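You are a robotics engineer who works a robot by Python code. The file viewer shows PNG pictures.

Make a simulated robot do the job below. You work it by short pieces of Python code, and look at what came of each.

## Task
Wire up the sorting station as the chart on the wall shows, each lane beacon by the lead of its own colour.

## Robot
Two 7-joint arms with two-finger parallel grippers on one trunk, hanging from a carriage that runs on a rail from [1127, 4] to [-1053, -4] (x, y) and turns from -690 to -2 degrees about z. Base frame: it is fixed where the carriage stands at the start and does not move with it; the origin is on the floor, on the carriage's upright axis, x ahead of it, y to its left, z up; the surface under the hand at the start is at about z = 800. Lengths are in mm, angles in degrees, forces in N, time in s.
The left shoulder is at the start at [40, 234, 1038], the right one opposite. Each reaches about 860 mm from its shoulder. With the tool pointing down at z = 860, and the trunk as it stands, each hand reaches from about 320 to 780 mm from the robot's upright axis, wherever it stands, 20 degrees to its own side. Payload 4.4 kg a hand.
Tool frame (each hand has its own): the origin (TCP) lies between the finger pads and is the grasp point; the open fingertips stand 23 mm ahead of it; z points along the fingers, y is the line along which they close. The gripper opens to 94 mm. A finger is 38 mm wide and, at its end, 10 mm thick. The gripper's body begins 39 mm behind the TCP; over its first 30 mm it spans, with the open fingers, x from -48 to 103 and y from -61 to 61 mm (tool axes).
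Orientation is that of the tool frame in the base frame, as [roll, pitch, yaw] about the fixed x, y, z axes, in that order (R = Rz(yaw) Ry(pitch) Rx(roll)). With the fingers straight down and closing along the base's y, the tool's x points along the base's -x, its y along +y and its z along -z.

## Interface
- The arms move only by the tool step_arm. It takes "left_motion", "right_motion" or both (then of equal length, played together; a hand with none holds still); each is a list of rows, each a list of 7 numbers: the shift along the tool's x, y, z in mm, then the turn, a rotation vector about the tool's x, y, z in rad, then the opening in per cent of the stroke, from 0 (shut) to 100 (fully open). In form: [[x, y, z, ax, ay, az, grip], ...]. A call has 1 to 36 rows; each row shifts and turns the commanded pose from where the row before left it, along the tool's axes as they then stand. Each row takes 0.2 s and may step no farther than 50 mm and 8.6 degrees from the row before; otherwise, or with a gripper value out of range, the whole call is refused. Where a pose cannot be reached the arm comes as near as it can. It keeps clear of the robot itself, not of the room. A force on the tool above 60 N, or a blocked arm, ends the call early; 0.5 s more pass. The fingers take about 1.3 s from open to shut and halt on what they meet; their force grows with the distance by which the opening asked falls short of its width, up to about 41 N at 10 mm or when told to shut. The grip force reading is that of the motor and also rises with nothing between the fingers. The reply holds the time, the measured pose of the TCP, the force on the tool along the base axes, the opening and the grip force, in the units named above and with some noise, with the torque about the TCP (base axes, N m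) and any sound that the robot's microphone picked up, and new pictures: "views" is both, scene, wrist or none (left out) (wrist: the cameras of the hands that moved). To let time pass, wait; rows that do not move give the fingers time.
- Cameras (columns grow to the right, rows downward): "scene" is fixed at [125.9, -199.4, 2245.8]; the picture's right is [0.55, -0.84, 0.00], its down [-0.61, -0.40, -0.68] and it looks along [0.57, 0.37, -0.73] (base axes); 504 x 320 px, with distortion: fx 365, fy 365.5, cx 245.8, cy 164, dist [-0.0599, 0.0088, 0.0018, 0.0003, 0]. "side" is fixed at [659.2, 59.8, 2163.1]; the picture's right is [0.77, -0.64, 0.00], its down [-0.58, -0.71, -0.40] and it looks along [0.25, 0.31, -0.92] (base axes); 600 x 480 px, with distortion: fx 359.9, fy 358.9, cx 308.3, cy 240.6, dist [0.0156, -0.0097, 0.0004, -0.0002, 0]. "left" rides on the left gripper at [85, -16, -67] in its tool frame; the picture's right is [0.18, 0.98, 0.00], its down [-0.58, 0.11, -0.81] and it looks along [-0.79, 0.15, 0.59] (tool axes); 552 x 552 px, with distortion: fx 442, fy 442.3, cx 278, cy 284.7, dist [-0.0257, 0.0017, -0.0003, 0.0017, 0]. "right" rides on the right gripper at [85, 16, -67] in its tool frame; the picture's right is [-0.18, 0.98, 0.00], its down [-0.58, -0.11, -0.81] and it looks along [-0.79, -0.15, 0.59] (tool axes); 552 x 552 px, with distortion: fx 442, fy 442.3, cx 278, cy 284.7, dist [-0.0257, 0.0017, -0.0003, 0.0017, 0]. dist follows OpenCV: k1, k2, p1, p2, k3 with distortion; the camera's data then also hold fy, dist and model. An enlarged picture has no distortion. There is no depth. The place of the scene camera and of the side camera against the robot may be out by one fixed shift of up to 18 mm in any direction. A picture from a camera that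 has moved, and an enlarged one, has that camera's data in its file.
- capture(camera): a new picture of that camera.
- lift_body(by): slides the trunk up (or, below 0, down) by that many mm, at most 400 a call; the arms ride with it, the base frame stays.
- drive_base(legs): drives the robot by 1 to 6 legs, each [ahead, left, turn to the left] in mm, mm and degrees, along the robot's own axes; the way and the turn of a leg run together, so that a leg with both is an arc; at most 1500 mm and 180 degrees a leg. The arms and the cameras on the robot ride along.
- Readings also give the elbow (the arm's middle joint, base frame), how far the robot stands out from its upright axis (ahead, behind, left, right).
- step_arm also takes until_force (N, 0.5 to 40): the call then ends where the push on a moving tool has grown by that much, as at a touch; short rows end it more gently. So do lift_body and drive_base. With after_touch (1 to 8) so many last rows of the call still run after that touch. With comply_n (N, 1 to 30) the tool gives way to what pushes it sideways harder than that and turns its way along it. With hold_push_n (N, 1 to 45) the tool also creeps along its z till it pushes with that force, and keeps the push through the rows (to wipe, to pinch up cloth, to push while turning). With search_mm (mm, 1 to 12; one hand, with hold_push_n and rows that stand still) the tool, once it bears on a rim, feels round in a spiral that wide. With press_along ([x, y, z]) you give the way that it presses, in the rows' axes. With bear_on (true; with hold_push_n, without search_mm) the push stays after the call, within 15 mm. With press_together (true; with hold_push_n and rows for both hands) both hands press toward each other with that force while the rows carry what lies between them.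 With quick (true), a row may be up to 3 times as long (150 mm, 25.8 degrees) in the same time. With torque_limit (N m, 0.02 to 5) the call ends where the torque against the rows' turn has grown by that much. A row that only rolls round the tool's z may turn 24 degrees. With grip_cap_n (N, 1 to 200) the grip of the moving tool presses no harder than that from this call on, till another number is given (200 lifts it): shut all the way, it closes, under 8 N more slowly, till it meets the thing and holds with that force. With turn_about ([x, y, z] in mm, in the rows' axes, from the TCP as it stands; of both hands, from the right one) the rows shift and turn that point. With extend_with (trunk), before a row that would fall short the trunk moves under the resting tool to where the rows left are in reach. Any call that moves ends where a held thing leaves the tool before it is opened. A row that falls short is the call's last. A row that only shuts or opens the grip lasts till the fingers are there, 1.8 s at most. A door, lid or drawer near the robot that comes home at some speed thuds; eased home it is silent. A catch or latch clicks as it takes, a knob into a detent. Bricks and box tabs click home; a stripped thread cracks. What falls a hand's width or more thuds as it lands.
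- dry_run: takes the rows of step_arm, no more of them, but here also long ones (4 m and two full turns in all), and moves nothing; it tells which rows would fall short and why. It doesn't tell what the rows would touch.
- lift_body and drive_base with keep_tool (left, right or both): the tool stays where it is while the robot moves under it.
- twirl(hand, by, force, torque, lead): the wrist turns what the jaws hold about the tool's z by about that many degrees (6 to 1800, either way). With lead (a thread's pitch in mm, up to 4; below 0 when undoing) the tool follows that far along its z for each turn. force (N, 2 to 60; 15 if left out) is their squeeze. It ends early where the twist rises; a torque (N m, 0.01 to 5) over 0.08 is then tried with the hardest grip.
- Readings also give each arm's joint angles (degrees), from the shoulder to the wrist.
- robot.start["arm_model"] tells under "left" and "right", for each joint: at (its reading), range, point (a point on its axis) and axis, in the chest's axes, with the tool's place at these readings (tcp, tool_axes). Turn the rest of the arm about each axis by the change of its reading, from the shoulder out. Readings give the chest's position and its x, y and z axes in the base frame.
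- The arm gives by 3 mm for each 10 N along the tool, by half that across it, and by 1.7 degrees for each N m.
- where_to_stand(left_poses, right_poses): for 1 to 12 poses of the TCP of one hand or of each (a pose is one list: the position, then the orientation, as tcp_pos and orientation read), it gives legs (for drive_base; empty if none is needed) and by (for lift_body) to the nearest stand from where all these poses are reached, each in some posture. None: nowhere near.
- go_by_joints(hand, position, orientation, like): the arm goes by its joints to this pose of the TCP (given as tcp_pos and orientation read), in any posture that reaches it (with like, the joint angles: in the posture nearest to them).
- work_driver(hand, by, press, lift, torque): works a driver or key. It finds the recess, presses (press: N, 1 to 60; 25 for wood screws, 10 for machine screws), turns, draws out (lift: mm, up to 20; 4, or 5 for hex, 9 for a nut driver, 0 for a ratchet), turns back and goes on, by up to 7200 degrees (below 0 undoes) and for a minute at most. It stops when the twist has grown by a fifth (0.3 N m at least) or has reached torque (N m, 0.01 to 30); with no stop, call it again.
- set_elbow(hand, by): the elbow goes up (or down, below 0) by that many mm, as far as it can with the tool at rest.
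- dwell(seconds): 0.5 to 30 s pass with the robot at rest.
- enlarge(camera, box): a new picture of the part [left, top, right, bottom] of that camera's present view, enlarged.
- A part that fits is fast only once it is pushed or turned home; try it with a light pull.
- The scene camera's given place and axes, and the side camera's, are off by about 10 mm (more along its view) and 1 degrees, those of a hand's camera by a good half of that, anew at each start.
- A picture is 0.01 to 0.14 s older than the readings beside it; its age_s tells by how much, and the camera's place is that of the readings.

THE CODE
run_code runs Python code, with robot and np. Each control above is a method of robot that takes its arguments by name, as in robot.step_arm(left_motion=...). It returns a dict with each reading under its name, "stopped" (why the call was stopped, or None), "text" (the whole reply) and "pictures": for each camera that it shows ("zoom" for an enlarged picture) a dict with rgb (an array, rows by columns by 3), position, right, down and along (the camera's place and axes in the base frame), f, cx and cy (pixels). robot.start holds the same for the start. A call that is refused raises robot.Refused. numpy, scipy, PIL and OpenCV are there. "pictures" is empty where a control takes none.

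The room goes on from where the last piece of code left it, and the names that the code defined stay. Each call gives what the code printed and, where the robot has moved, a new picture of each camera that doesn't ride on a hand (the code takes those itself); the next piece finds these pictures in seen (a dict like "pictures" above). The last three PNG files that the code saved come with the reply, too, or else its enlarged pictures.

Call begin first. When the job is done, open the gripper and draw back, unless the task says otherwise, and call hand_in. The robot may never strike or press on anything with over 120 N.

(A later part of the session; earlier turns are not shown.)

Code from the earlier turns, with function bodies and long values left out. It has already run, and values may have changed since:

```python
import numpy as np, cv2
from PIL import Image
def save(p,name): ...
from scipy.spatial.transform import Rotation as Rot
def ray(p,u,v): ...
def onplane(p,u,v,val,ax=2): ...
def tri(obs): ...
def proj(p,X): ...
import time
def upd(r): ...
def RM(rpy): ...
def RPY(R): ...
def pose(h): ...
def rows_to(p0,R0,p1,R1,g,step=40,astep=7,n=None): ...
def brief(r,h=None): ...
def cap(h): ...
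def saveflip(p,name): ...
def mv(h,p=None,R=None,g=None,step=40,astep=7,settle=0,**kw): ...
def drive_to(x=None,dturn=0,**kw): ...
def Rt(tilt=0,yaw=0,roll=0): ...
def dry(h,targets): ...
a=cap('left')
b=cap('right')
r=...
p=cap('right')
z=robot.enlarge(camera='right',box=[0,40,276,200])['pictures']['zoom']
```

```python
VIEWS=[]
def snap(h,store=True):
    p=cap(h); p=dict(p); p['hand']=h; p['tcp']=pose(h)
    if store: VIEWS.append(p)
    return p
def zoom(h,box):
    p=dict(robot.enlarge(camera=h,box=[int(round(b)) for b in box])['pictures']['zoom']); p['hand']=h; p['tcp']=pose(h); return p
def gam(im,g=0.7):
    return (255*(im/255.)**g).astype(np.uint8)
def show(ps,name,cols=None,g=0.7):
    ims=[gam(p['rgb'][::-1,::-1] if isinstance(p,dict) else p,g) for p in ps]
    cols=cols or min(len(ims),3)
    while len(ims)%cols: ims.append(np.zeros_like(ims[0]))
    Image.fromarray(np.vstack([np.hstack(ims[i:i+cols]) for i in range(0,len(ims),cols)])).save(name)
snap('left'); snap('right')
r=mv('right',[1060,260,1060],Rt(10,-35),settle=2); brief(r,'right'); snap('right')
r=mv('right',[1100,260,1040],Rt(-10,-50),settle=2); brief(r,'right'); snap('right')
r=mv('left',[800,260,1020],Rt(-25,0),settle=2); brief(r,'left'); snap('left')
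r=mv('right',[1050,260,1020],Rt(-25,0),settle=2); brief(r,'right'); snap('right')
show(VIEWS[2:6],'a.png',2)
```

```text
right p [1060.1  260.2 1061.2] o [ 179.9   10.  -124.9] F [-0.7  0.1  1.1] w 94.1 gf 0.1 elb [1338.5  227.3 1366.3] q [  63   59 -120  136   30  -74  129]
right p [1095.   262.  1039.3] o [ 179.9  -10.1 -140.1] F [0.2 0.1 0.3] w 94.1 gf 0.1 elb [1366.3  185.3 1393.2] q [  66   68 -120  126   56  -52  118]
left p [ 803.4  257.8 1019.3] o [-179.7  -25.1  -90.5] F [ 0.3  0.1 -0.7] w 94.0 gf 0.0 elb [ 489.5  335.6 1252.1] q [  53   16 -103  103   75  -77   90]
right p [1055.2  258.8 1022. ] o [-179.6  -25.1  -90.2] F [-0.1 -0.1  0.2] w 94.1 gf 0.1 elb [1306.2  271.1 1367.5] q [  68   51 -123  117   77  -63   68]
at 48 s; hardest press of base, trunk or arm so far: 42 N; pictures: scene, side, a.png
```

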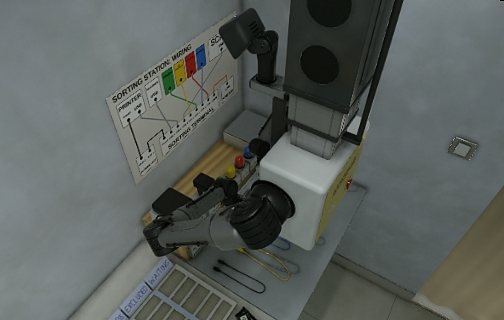

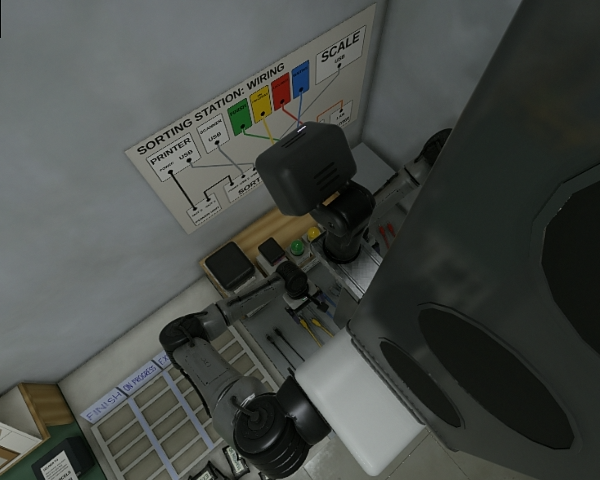

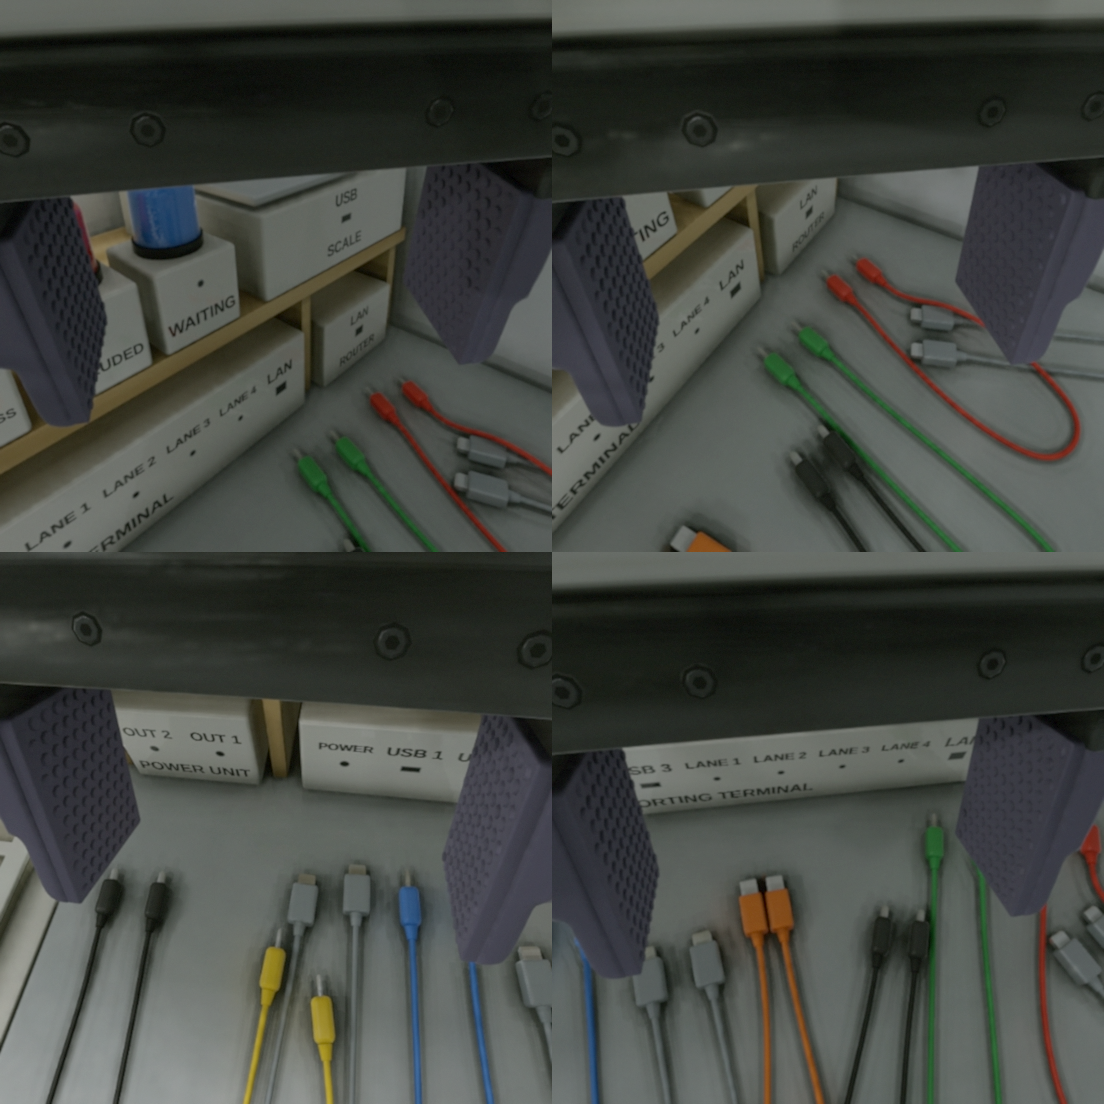

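```python
r=drive_to(730); r=upd(robot.lift_body(by=-40,keep_tool='both')); brief(r); print(r['chest position'])
def fl(p,u,v):
    h,w=p['rgb'].shape[:2]; return (p,w-1-u,h-1-v)
V=VIEWS
print('router LAN',tri([fl(V[2],359,330),fl(V[3],809-552,212)]))
print('term LAN',tri([fl(V[2],280,387),fl(V[3],735-552,290),fl(V[1],1036-552,420),fl(V[5],957-552,756-552)]))
print('lane2',tri([fl(V[2],136,494),fl(V[3],597-552,437),fl(V[1],876-552,451),fl(V[5],781-552,772-552)]))
print('green tip',tri([fl(V[2],297,451),fl(V[3],760-552,347),fl(V[1],1032-552,486),fl(V[5],935-552,815-552)]))
print('term corner',tri([fl(V[2],304,402),fl(V[3],760-552,290),fl(V[1],1060-552,447)]))
for z in (820,830,840):
    print(z,onplane(*fl(V[2],391,324),z),onplane(*fl(V[2],545,385),z),onplane(*fl(V[3],840-552,198),z),onplane(*fl(V[3],950-552,235),z))
```

```text
[728.7, 4.1, 89.5] None
left p [ 739.4  259.3 1019.5] o [-179.7  -25.1  -90.5] F [-0.2 -0.4 -0.7] w 94.0 gf 0.0 elb [ 419.9  347.6 1226.8] q [  56   17 -101  108   78  -80   94]
right p [ 987.7  260.5 1020.6] o [-179.8  -24.9  -90.3] F [ 0.  -0.5  0.6] w 94.1 gf 0.0 elb [1252.9  262.9 1347.4] q [  73   54 -122  123   79  -66   69]
[727.8, 3.6, 1436.8]
router LAN (array([1316.97,  399.15,  846.77]), [0.1, 0.1])
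term LAN (array([1199.75,  399.67,  847.09]), [0.4, 0.7, 0.8, 0.6])
lane2 (array([1060.25,  402.56,  842.1 ]), [0.4, 1.2, 0.8, 0.8])
green tip (array([1186.  ,  369.75,  805.14]), [1.4, 1.2, 1.5, 1.4])
term corner (array([1258.45,  423.6 ,  773.3 ]), [0.2, 1.1, 1.3])
820 [1384.58  399.5   820.  ] [1391.74  237.27  820.  ] [1384.39  399.34  820.  ] [1389.78  273.45  820.  ]
830 [1371.1   392.36  830.  ] [1378.01  235.68  830.  ] [1372.5  393.6  830. ] [1377.71  271.91  830.  ]
840 [1357.61  385.22  840.  ] [1364.28  234.09  840.  ] [1360.61  387.87  840.  ] [1365.64  270.37  840.  ]
at 51 s; hardest press of base, trunk or arm so far: 42 N; pictures: scene, side
```

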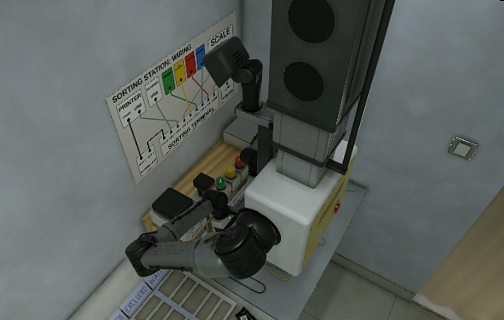

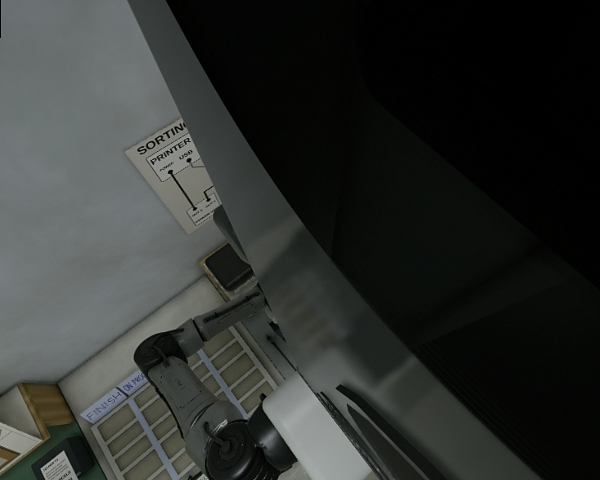

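```python
mv('left',[560,280,1020],Rt(0,0))
n0=len(VIEWS)
for p,R in [([950,270,960],Rt(10,0)),([900,270,930],Rt(15,25)),([960,280,920],Rt(5,-25,15)),([1060,260,950],Rt(22,0,-15)),([1130,290,930],Rt(0,30)),([1200,280,950],Rt(18,-15)),([1220,290,990],Rt(-12,5,10)),([1100,280,1000],Rt(15,35,-10)),([1100,290,1020],Rt(0,-20,0))]:
    r=mv('right',p,R,settle=3); brief(r,'right'); snap('right')
show(VIEWS[n0:],'a.png',3)
```

```text
right p [951.6 268.4 960.7] o [-179.7   10.   -90. ] F [-0.3  0.6 -0.2] w 94.1 gf 0.0 elb [1232.6  253.8 1286. ] q [  58   50 -122  126   24  -66  101]
right p [901.2 270.3 930.9] o [179.6  15.1 -65.1] F [0.7 0.1 0.3] w 94.1 gf 0.1 elb [1195.1  281.8 1261.8] q [  57   41 -125  121   15  -60   86]
right p [959.1 280.9 920.6] o [ 165.     4.8 -116.2] F [ 0.2 -1.2  0.2] w 94.1 gf 0.1 elb [1255.9  202.7 1263.8] q [  45   55 -110  118   21  -48  117]
right p [1060.1  260.2  948.4] o [-163.7   21.2  -84. ] F [0.1 0.7 0.5] w 94.1 gf 0.0 elb [1278.6  188.8 1296.2] q [  52   61 -122  125    4  -74   98]
right p [1130.1  289.8  930.2] o [179.9  -0.1 -59.9] F [-0.5 -0.2  0. ] w 94.1 gf 0.1 elb [1304.   176.1 1348.8] q [  62   68 -123  110   49  -43   33]
right p [1199.7  278.2  951.1] o [-180.    18.1 -105.2] F [-0.3  1.1  0.3] w 94.1 gf 0.1 elb [1327.6   97.8 1369.4] q [  46   80 -108  112   18  -37   92]
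right p [1220.6  291.7  990.2] o [169.6 -11.5 -82.8] F [0.2 0.3 0.2] w 94.1 gf 0.0 elb [1328.1  120.8 1384. ] q [  62   80 -110  101   89  -53   12]
right p [1099.2  280.4  998.3] o [-169.9   14.6  -52.5] F [-0.1  0.6  0.3] w 94.1 gf 0.0 elb [1325.7  121.6 1366. ] q [  54   78 -113  127   18  -49   46]
right p [1099.1  288.6 1019.6] o [-179.9    0.1 -109.9] F [ 0.1 -0.6  0.1] w 94.1 gf 0.0 elb [1320.3  137.2 1371.1] q [  56   76 -104  125   52  -59   80]
at 71 s; hardest press of base, trunk or arm so far: 42 N; pictures: scene, side, a.png
```

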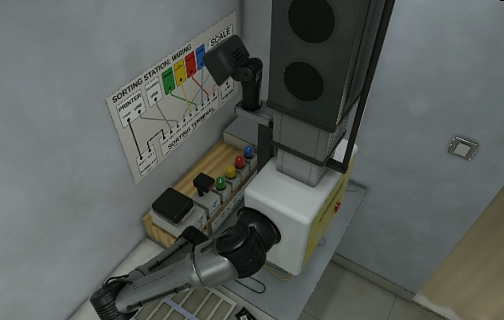

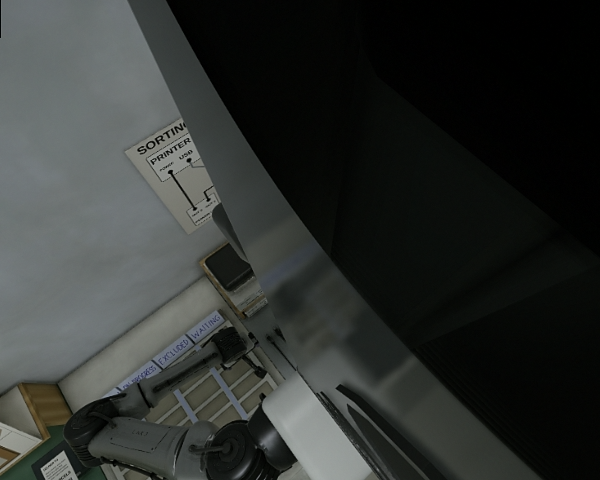

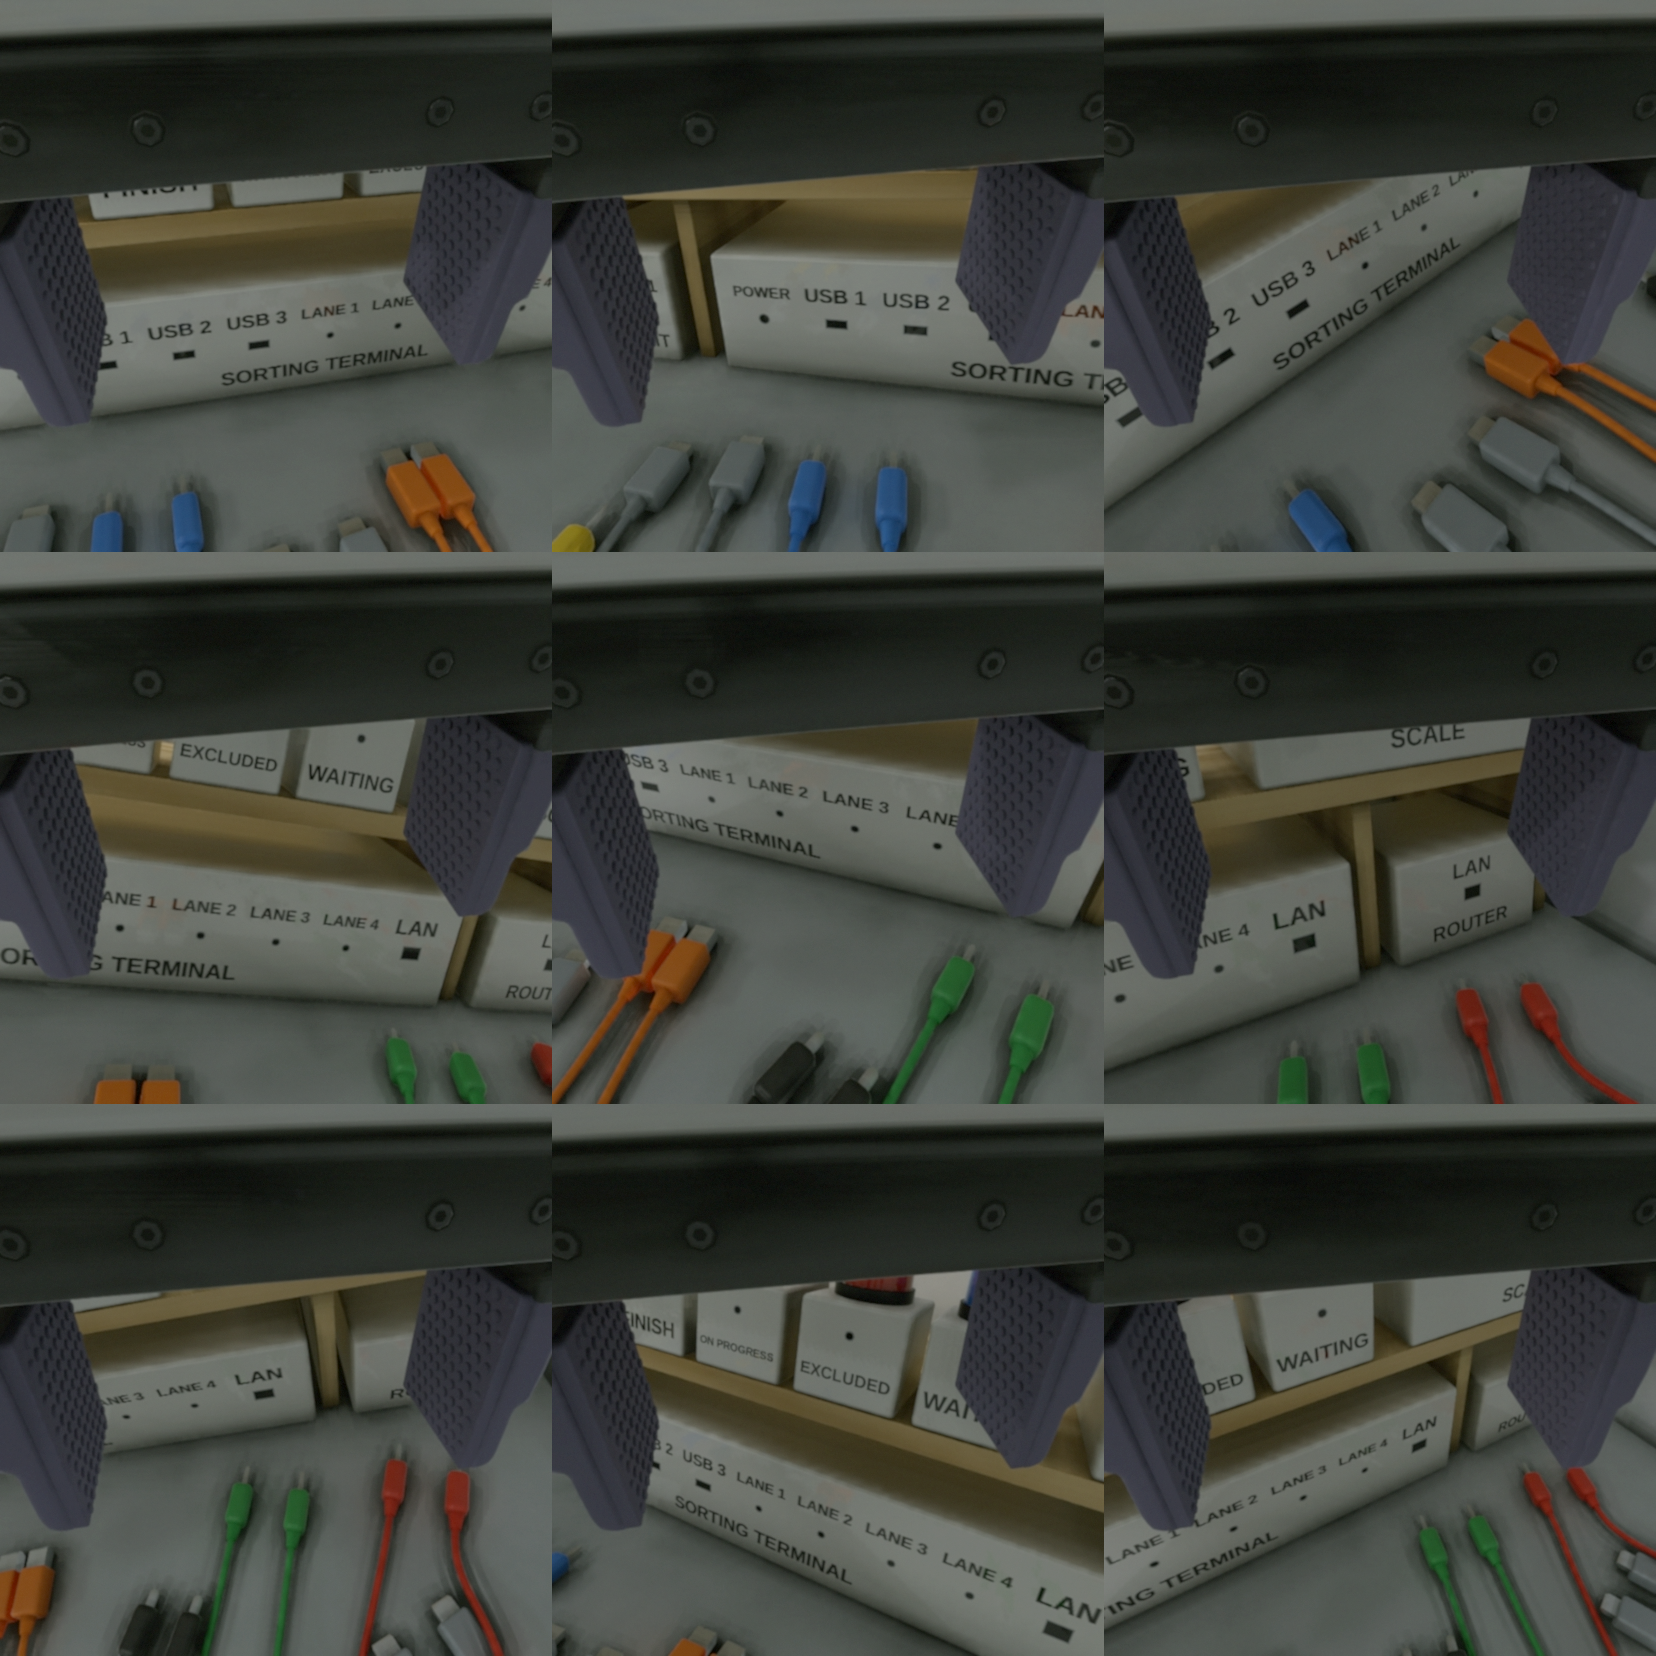

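```python
mv('right',[1180,280,1020],Rt(0,0))
n0=len(VIEWS)
for p,R in [([680,270,980],Rt(10,-15)),([740,280,930],Rt(15,20)),([720,280,920],Rt(5,-30,15)),([820,260,950],Rt(22,0,-15)),([860,290,930],Rt(0,25)),([900,280,960],Rt(18,-15)),([860,290,990],Rt(-12,-5,10)),([830,280,1000],Rt(15,-35,-10)),([760,290,1020],Rt(0,10,0))]:
    r=mv('left',p,R,settle=3); brief(r,'left'); snap('left')
show(VIEWS[n0:],'a.png',3)
```

```text
left p [678.5 271.  980.5] o [-179.7   10.2 -104.9] F [-0.4 -0.4 -0.4] w 94.0 gf 0.0 elb [ 365.7  330.8 1224.3] q [  55   25 -113  121   32  -80   96]
left p [739.6 279.8 928.6] o [-179.9   15.   -70. ] F [-0.1  0.1 -0.4] w 94.0 gf 0.1 elb [ 438.3  287.1 1157.4] q [  42   14 -104  105   25  -90  122]
left p [719.3 281.9 919.1] o [ 165.     4.5 -121.5] F [0.8 0.  0.2] w 94.0 gf 0.1 elb [ 463.4  336.9 1203. ] q [  54   10 -118  103   38  -85   82]
left p [819.8 259.1 952.1] o [-163.9   21.4  -83.7] F [ 0.4  0.5 -0.6] w 94.0 gf 0.0 elb [ 473.8  281.1 1150.2] q [  41    8 -108  106   10  -80  116]
left p [861.4 289.2 930.7] o [-179.8    0.1  -65.3] F [ 0.   1.1 -0.7] w 94.0 gf 0.0 elb [ 538.4  270.2 1145.7] q [ 38  -2 -93  85  38 -85 115]
left p [900.4 280.9 958.6] o [-179.8   17.9 -104.8] F [ 0.5 -0.3 -0.2] w 94.0 gf 0.0 elb [ 575.8  307.2 1181.1] q [  47   -8 -108   90   29  -83   95]
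left p [858.6 290.2 991.4] o [169.8 -11.9 -93. ] F [-0.4 -0.2  0. ] w 94.0 gf 0.0 elb [ 564.1  312.4 1186. ] q [ 48  -6 -94  84  60 -97  89]
left p [ 830.5  278.5 1000.3] o [-169.9   14.8 -122.3] F [-0.2 -0.3  0.7] w 94.0 gf 0.0 elb [ 467.5  328.7 1193.8] q [  51    9 -104  109   35  -73   75]
left p [ 759.8  290.5 1018.5] o [179.9   0.1 -80. ] F [-0.3  0.3  0.3] w 94.0 gf 0.0 elb [ 434.5  308.4 1174.2] q [ 46  14 -92 112  45 -94 107]
at 90 s; hardest press of base, trunk or arm so far: 42 N; pictures: scene, side, a.png
```

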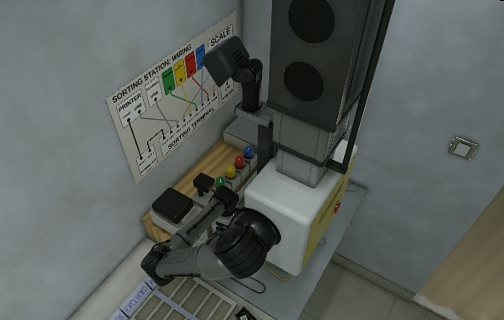

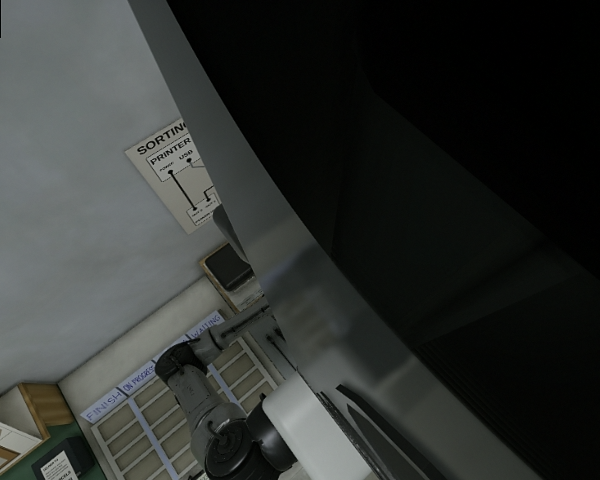

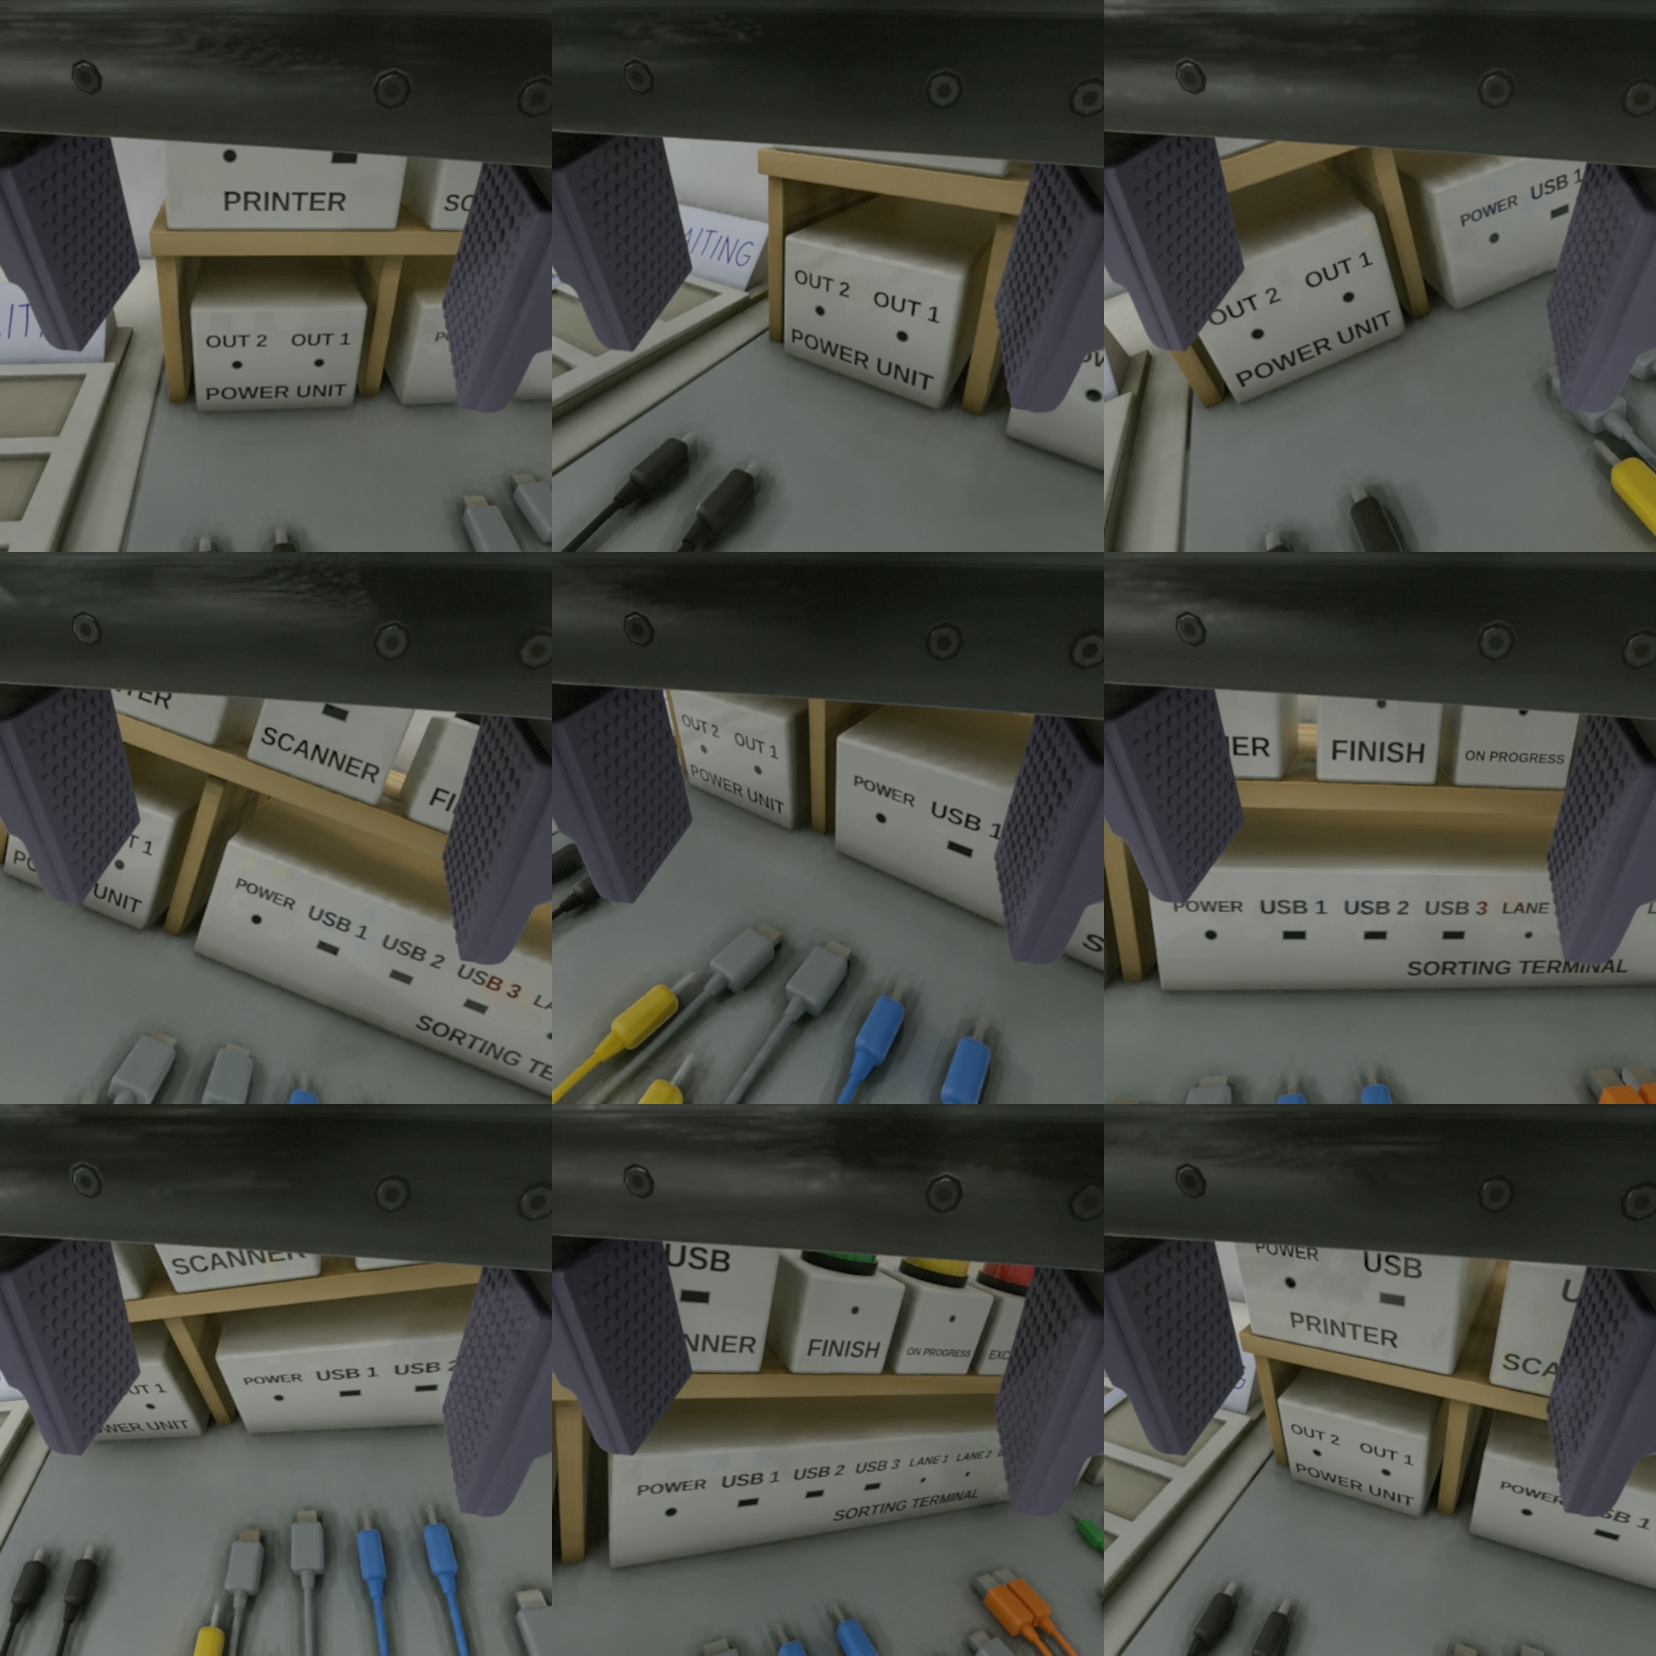

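```python
picks={0:dict(PPOW=(197,298),PUSB=(286,309),OUT2=(209,444),OUT1=(276,455),TPOW=(401,477),USB1=(467,488),USB2=(535,498)),
1:dict(USB1=(75,494),USB2=(141,483),USB3=(204,472),L1=(265,461),L2=(324,451),L3=(380,440),L4=(433,430),LAN=(484,420),BY=(216,323),BR=(327,309)),
2:dict(BB=(200,283),SCALE=(346,217),RLAN=(359,330),LAN=(280,387),L4=(241,418),L3=(192,453),L2=(136,494)),
3:dict(RLAN=(257,212),LAN=(183,290),L4=(144,331),L2=(45,437)),
4:dict(OUT2=(154,196),OUT1=(220,202),TPOW=(344,211),USB1=(410,217)),
5:dict(USB3=(99,232),L1=(165,226),L2=(229,220),L3=(290,214),L4=(349,209),LAN=(405,204)),
6:dict(USB2=(184,355),USB3=(259,345),L1=(330,335),L2=(397,326),L4=(522,308)),
7:dict(TPOW=(764,319),USB1=(836,324),USB2=(915,330)),
8:dict(USB2=(1221,358),USB3=(1297,308),L1=(1365,265),L2=(1424,227),L3=(1475,194)),
9:dict(BB=(361,738),L1=(120,928),L2=(200,935),L3=(276,942),L4=(346,948),LAN=(411,953)),
10:dict(USB3=(650,787),L1=(711,799),L2=(779,813),L3=(854,829),L4=(937,846)),
11:dict(L3=(1120,998),L4=(1218,968),LAN=(1304,943),RLAN=(1472,892)),
12:dict(L3=(126,1416),L4=(194,1405),LAN=(263,1394)),
13:dict(BY=(737,1309),BR=(849,1336),USB3=(703,1485),L1=(759,1508),L2=(821,1534),L3=(891,1563),L4=(969,1595),LAN=(1057,1632)),
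14:dict(BB=(1322,1313),L1=(1154,1564),L2=(1233,1529),L3=(1303,1498),L4=(1364,1470),LAN=(1419,1445)),
15:dict(PPOW=(229,156),OUT2=(237,364),OUT1=(319,362)),
16:dict(OUT2=(820,310),OUT1=(902,336)),
17:dict(OUT2=(1257,334),OUT1=(1348,297),TPOW=(1494,238),USB1=(1559,211)),
18:dict(SCAN=(335,712),OUT1=(119,864),TPOW=(256,919),USB1=(328,947),USB2=(401,977),USB3=(476,1006)),
19:dict(OUT2=(703,749),OUT1=(758,770),TPOW=(881,818),USB1=(959,849)),
20:dict(TPOW=(1210,934),USB1=(1294,935),USB2=(1375,935),USB3=(1453,935),L1=(1528,935)),
21:dict(OUT1=(150,1406),TPOW=(279,1398),USB1=(350,1393),USB2=(426,1388)),
22:dict(SCAN=(694,1296),BG=(855,1310),BY=(952,1318),TPOW=(671,1511),USB1=(748,1502),USB2=(814,1494),USB3=(872,1486),L1=(923,1480),L2=(967,1474)),
23:dict(PPOW=(1290,1282),PUSB=(1392,1299),OUT2=(1317,1452),OUT1=(1386,1472),TPOW=(1526,1512),USB1=(1606,1535))}
from scipy import ndimage as ndi
def blob(p,u,v,rad=20,seed=3):
    g=p['rgb'].astype(float).mean(2); H,W=g.shape
    u0,v0=int(round(u)),int(round(v))
    a,b,c,d=max(0,u0-rad),min(W,u0+rad+1),max(0,v0-rad),min(H,v0+rad+1)
    w=ndi.gaussian_filter(g[c:d,a:b],0.5); bg=np.percentile(w,70)
    yy,xx=np.mgrid[c:d,a:b]; near=(xx-u)**2+(yy-v)**2<=seed**2
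    if not near.any(): return None
    k=np.argmin(np.where(near,w,1e9)); mn=w.flat[k]
    if mn>0.8*bg: return None
    lab,_=ndi.label(w<bg-0.42*(bg-mn)); m=lab==lab.flat[k]
    if m[0].any() or m[-1].any() or m[:,0].any() or m[:,-1].any(): return None
    core=np.median(w[m]); m=ndi.binary_dilation(m,iterations=1)
    wt=np.clip((bg-w)/(bg-core),0,1)*m
    return float((wt*xx).sum()/wt.sum()),float((wt*yy).sum()/wt.sum()),float(wt.sum())
OBS=[]
for i,d in picks.items():
    for n,(u,v) in d.items():
        u,v=551-u%552,551-v%552
        b=blob(VIEWS[i],u,v)
        if b is None or np.hypot(b[0]-u,b[1]-v)>2.5: print('skip',i,n,b,u,v); continue
        OBS.append((i,n,b[0],b[1]))
from scipy.optimize import least_squares
def camR(p): 
    M=np.stack([p['right'],p['down'],p['along']],1); U,_,Vt=np.linalg.svd(M); return U@Vt
def corr(p,m,dv=None):
    q=dict(p); R=camR(p); pos=np.array(p['position'])+R@m[:3]; R2=R@Rot.from_rotvec(np.radians(m[3:6])).as_matrix()
    if dv is not None:
        pos=pos+dv[:3]; R2=Rot.from_rotvec(np.radians(dv[3:6])).as_matrix()@R2
    q['position']=pos; q['right'],q['down'],q['along']=R2.T; return q
def bundle(OBS,VIEWS,sp=0.4,sr=0.06,X0=None):
    names=sorted({o[1] for o in OBS}); vs=sorted({o[0] for o in OBS})
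    init=[]
    for n in names:
        ob=[(VIEWS[i],u,v) for i,nn,u,v in OBS if nn==n]
        init.append(tri(ob)[0] if len(ob)>1 else onplane(*ob[0],400,1))
    single=[k for k,n in enumerate(names) if sum(o[1]==n for o in OBS)<2]
    byv={i:[(names.index(n),u,v) for ii,n,u,v in OBS if ii==i] for i in vs}
    def un(x): return {'left':x[:6],'right':x[6:12]},x[12:12+3*len(names)].reshape(-1,3),x[12+3*len(names):].reshape(-1,6)
    def f(x):
        M,X,D=un(x); res=[]
        for k,i in enumerate(vs):
            q=corr(VIEWS[i],M[VIEWS[i]['hand']],D[k]); o=np.array(byv[i])
            res.append(((proj(q,X[o[:,0].astype(int)])-o[:,1:])/(0.3*max(1,VIEWS[i]['f']/442*0.6))).ravel())
        res+= [(D[:,:3]/sp).ravel(),(D[:,3:]/sr).ravel(),x[:3]/6,x[3:6]/.8,x[6:9]/6,x[9:12]/.8,(X[single,1]-400)/3]
        return np.concatenate(res)
    s=least_squares(f,np.r_[np.zeros(12),np.ravel(init),np.zeros(6*len(vs))],loss='soft_l1',f_scale=2)
    M,X,D=un(s.x); sd=np.sqrt(np.diag(np.linalg.inv(s.jac.T@s.jac)))
    print('rms px',np.sqrt(np.mean(s.fun[:2*len(OBS)]**2))*0.3,'view sd',D.std(0)); print(M, sd[:12])
    return M,{n:X[k] for k,n in enumerate(names)},D,sd[12:12+3*len(names)].reshape(-1,3),names
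MNT,SK,D,sd,names=bundle(OBS,VIEWS)
for k,n in sorted(enumerate(names),key=lambda t:SK[t[1]][0]): print(n,SK[n],sd[k])
print(D)
```

```text
skip 18 SCAN None 216 391
rms px 0.08380834389200699 view sd [0.45 0.35 0.29 0.04 0.03 0.03]
{'left': array([-0.41, -4.5 ,  0.33,  0.13,  0.41,  0.08]), 'right': array([-1.67,  0.07, -2.85, -0.  ,  0.4 ,  0.02])} [0.69 0.68 0.45 0.1  0.11 0.07 0.57 0.61 0.45 0.09 0.09 0.07]
PPOW [665.28 401.17 976.31] [0.58 0.66 0.59]
OUT2 [668.72 401.43 841.59] [0.53 0.56 0.61]
OUT1 [722.52 401.71 841.61] [0.48 0.49 0.58]
PUSB [725.17 401.84 976.22] [0.62 1.42 0.95]
TPOW [818.4  402.11 841.74] [0.41 0.41 0.56]
SCAN [819.66 400.   977.04] [0.74 3.   1.08]
USB1 [866.38 402.3  841.78] [0.39 0.4  0.56]
BG [908.58 400.   977.26] [1.9  3.   1.07]
USB2 [914.23 402.45 841.92] [0.38 0.43 0.57]
USB3 [962.12 402.58 842.  ] [0.38 0.39 0.57]
BY [983.74 402.52 976.77] [0.45 0.45 0.55]
L1 [1009.98  402.66  842.15] [0.38 0.38 0.58]
BR [1057.51  402.78  976.94] [0.47 0.55 0.59]
L2 [1057.78  402.85  842.26] [0.39 0.39 0.6 ]
L3 [1105.69  403.12  842.32] [0.4  0.41 0.61]
BB [1131.57  403.69  976.89] [0.51 0.6  0.62]
L4 [1153.52  403.31  842.39] [0.43 0.45 0.64]
LAN [1201.36  403.55  842.44] [0.48 0.51 0.68]
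SCALE [1283.75  400.    979.82] [4.3  3.   2.06]
RLAN [1319.94  403.8   842.83] [0.98 0.91 0.93]
[[ 0.06  0.03 -0.09 -0.    0.02 -0.03]
 [-0.   -0.05  0.04  0.   -0.02  0.02]
 [ 0.03  0.45 -0.25  0.02 -0.    0.04]
 [-0.14  0.34 -0.12  0.03  0.05  0.  ]
 [ 0.17  0.2  -0.04  0.02 -0.01 -0.03]
 [-1.13 -0.6   0.13 -0.05  0.07  0.06]
 [ 1.02 -0.48 -0.55 -0.08 -0.04 -0.08]
 [-0.25 -0.21  0.17  0.    0.02  0.03]
 [ 0.75  0.38  0.44  0.06 -0.02 -0.04]
 [ 0.35 -0.8   0.01 -0.02 -0.03 -0.05]
 [-0.5  -0.37 -0.86 -0.08  0.01  0.03]
 [-0.29  0.03  0.55  0.04 -0.    0.02]
 [ 0.72  0.11  0.01  0.01 -0.05 -0.05]
 [-0.16  0.68  0.15  0.06  0.04 -0.02]
 [ 0.43 -0.12  0.12 -0.01 -0.05 -0.03]
 [-0.05 -0.43 -0.16 -0.05 -0.   -0.  ]
 [ 0.42  0.3   0.28  0.04 -0.01 -0.04]
 [-0.31 -0.26 -0.03 -0.02  0.02  0.01]
 [-0.28  0.14  0.18  0.02  0.03  0.03]
 [ 0.37  0.13  0.24  0.02 -0.02 -0.  ]
 [-0.47  0.31 -0.24 -0.    0.01  0.06]
 [-0.22 -0.09 -0.24 -0.03  0.01  0.01]
 [-0.17 -0.07  0.21  0.01 -0.01  0.01]
 [-0.09  0.18 -0.14  0.01 -0.01  0.02]]
at 90 s; hardest press of base, trunk or arm so far: 42 N; pictures: none, as the robot has not moved
```

```python
def C(p): return corr(p,MNT[p['hand']])
def zoomat(h,X,mm,base=None):
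    b=C(base if base is not None else nomcam(h)); uv=proj(b,X)[0]
    d=(np.array(X)-b['position'])@b['along']; s=max(46,mm/2*442/d)
    s=min(s,275); uv=np.clip(uv,s,552-s)
    return zoom(h,[uv[0]-s,uv[1]-s,uv[0]+s,uv[1]+s])
# nominal mounts
NOM={}
for h in ('left','right'):
    vs=[v for v in VIEWS if v['hand']==h]
    t=np.mean([v['tcp'][1].T@(v['position']-v['tcp'][0]) for v in vs],0)
    Rm=Rot.from_matrix([v['tcp'][1].T@camR(v) for v in vs]).mean().as_matrix()
    NOM[h]=(t,Rm); print(h,t,t+Rm@MNT[h][:3])
def nomcam(h,ps=None):
    p,R=ps if ps is not None else pose(h); t,Rm=NOM[h]
    q={k:VIEWS[0][k] for k in ('f','fy','cx','cy','dist')}; q['hand']=h
    q['position']=p+R@t; q['right'],q['down'],q['along']=(R@Rm).T; return q
mv('left',[600,280,1000],Rt(0,0))
r=mv('right',[1010,270,900],Rt(12,0),settle=2); brief(r,'right')
zs=[zoomat('right',SK['USB3'],40),zoomat('right',SK['L1'],40),zoomat('right',[1040,315,806],70)]
r=mv('right',[1010,240,900],Rt(-15,0),settle=2); 
zs+=[zoomat('right',[1040,310,806],70),zoomat('right',[985,280,806],70)]
r=mv('right',[1200,290,900],Rt(20,0),settle=2); 
zs+=[zoomat('right',SK['LAN'],40)]
show(zs,'a.png',3)
```

```text
left [ 85.85 -16.15 -67.15] [ 88.12 -17.   -63.32]
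right [ 85.2   17.84 -67.26] [ 87.73  16.62 -69.  ]
right p [1009.7  269.9  899.2] o [-179.7   12.3  -89.9] F [-0.5  0.4 -0.4] w 94.1 gf 0.0 elb [1261.5  182.7 1258.8] q [  42   57 -109  115   16  -56   91]
at 96 s; hardest press of base, trunk or arm so far: 42 N; pictures: scene, side, a.png
```

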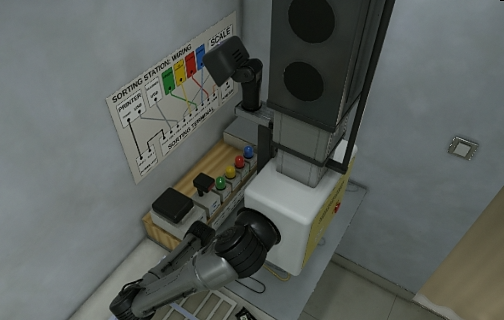

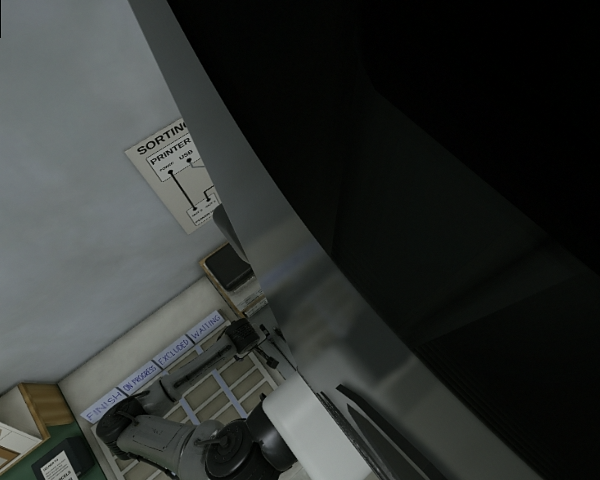

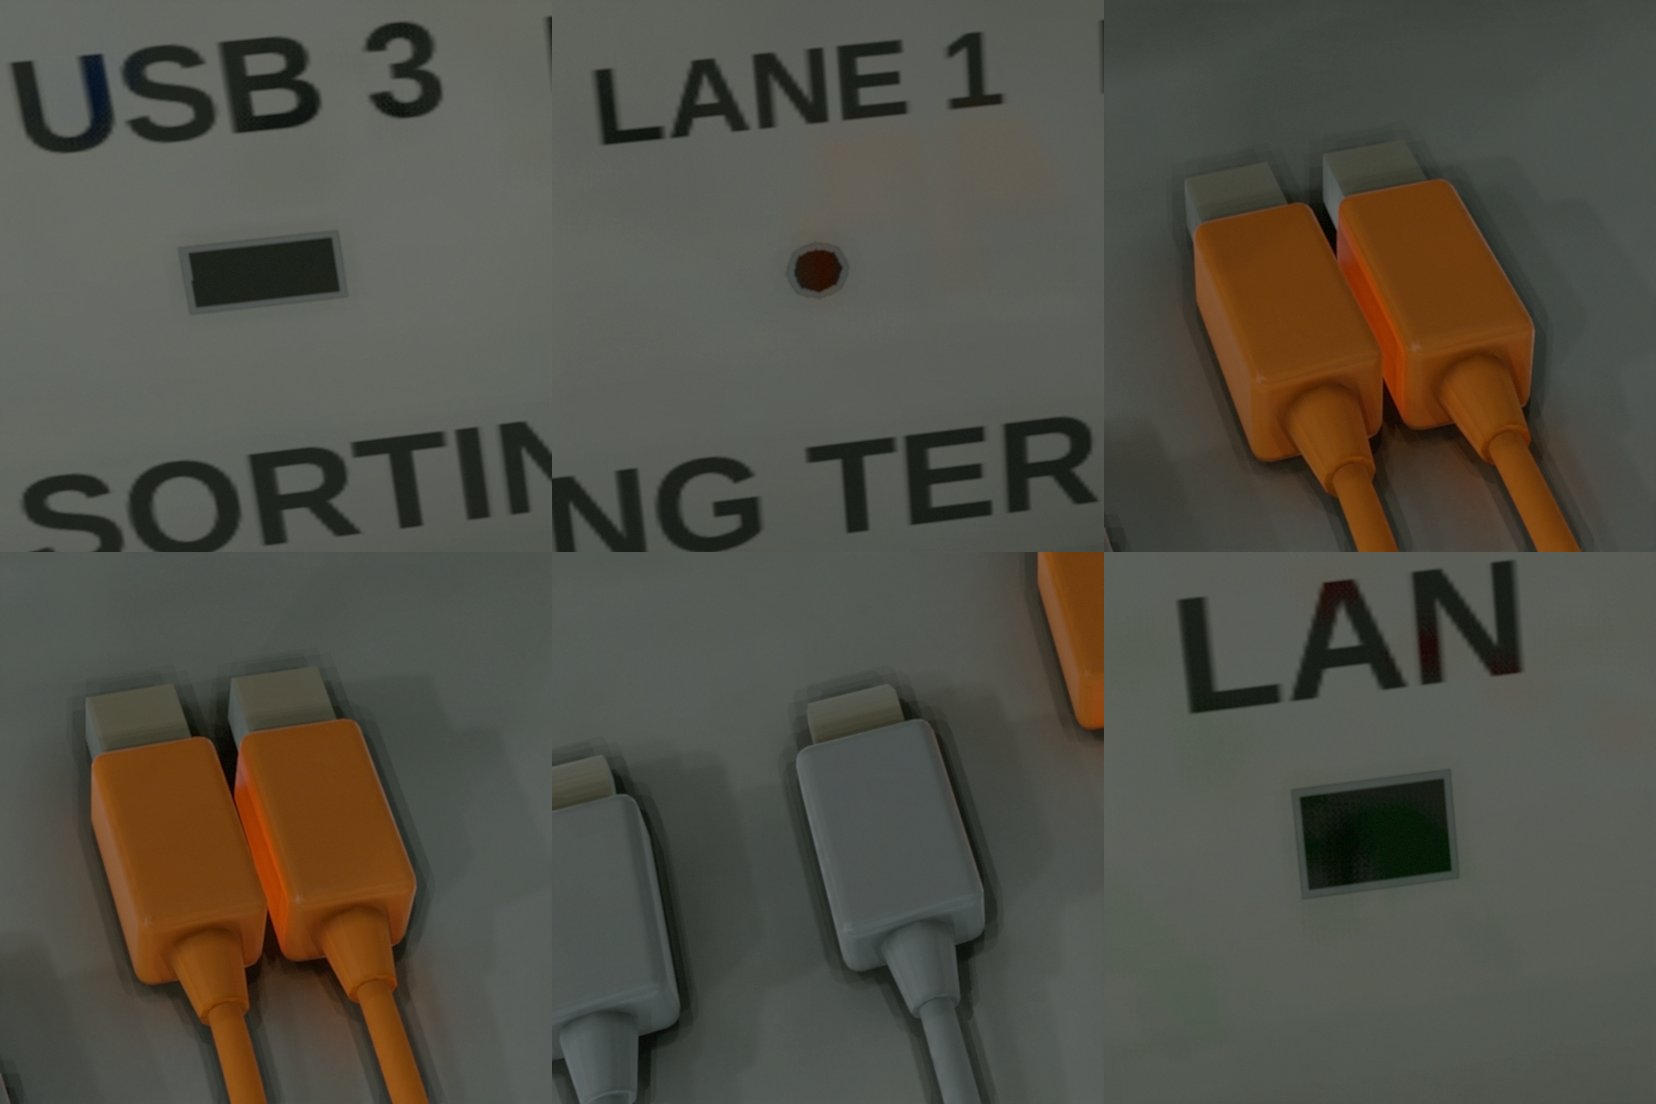

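```python
for v in VIEWS: print(v['hand'],v['tcp'][1].T@(v['position']-v['tcp'][0]))
mv('right',[1080,270,930],Rt(0,0),g=20,settle=3)
r=mv('left',[800,290,1000],Rt(15,-70),settle=2); brief(r)
a=snap('left',False); show([a],'a.png')
```

```text
left [ 85.71 -14.4  -67.38]
right [ 85.48  17.97 -67.27]
right [ 86.61  17.68 -67.33]
right [ 87.31  16.85 -66.69]
left [ 85.6  -15.98 -66.27]
right [ 84.1   16.87 -67.07]
right [ 84.06  18.44 -68.74]
right [ 84.45  17.45 -66.27]
right [ 87.    17.42 -65.85]
right [ 83.93  17.91 -68.32]
right [ 84.83  17.09 -69.32]
right [ 85.14  18.15 -65.91]
right [ 84.56  19.7  -65.53]
right [ 85.29  19.01 -68.15]
right [ 84.82  17.42 -67.98]
left [ 84.72 -15.95 -66.57]
left [ 85.72 -15.58 -66.11]
left [ 85.38 -17.12 -68.97]
left [ 86.52 -17.12 -67.35]
left [ 85.81 -14.75 -65.9 ]
left [ 86.85 -16.71 -68.87]
left [ 85.97 -17.68 -67.53]
left [ 85.8  -16.15 -66.27]
left [ 86.23 -16.24 -67.38]
left p [799.9 287.7 999. ] o [ 179.8   15.1 -160.3] F [ 0.4 -0.8  0.2] w 94.0 gf 0.1 elb [ 450.7  354.5 1227.7] q [  58   11 -109  111   40  -69   41]
right p [1078.1  270.   928.7] o [-179.9    0.2  -90.1] F [0.8 0.7 0.2] w 18.5 gf 0.0 elb [1296.9  168.8 1312.4] q [  50   66 -110  115   41  -51   70]
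at 101 s; hardest press of base, trunk or arm so far: 42 N; pictures: scene, side, a.png
```

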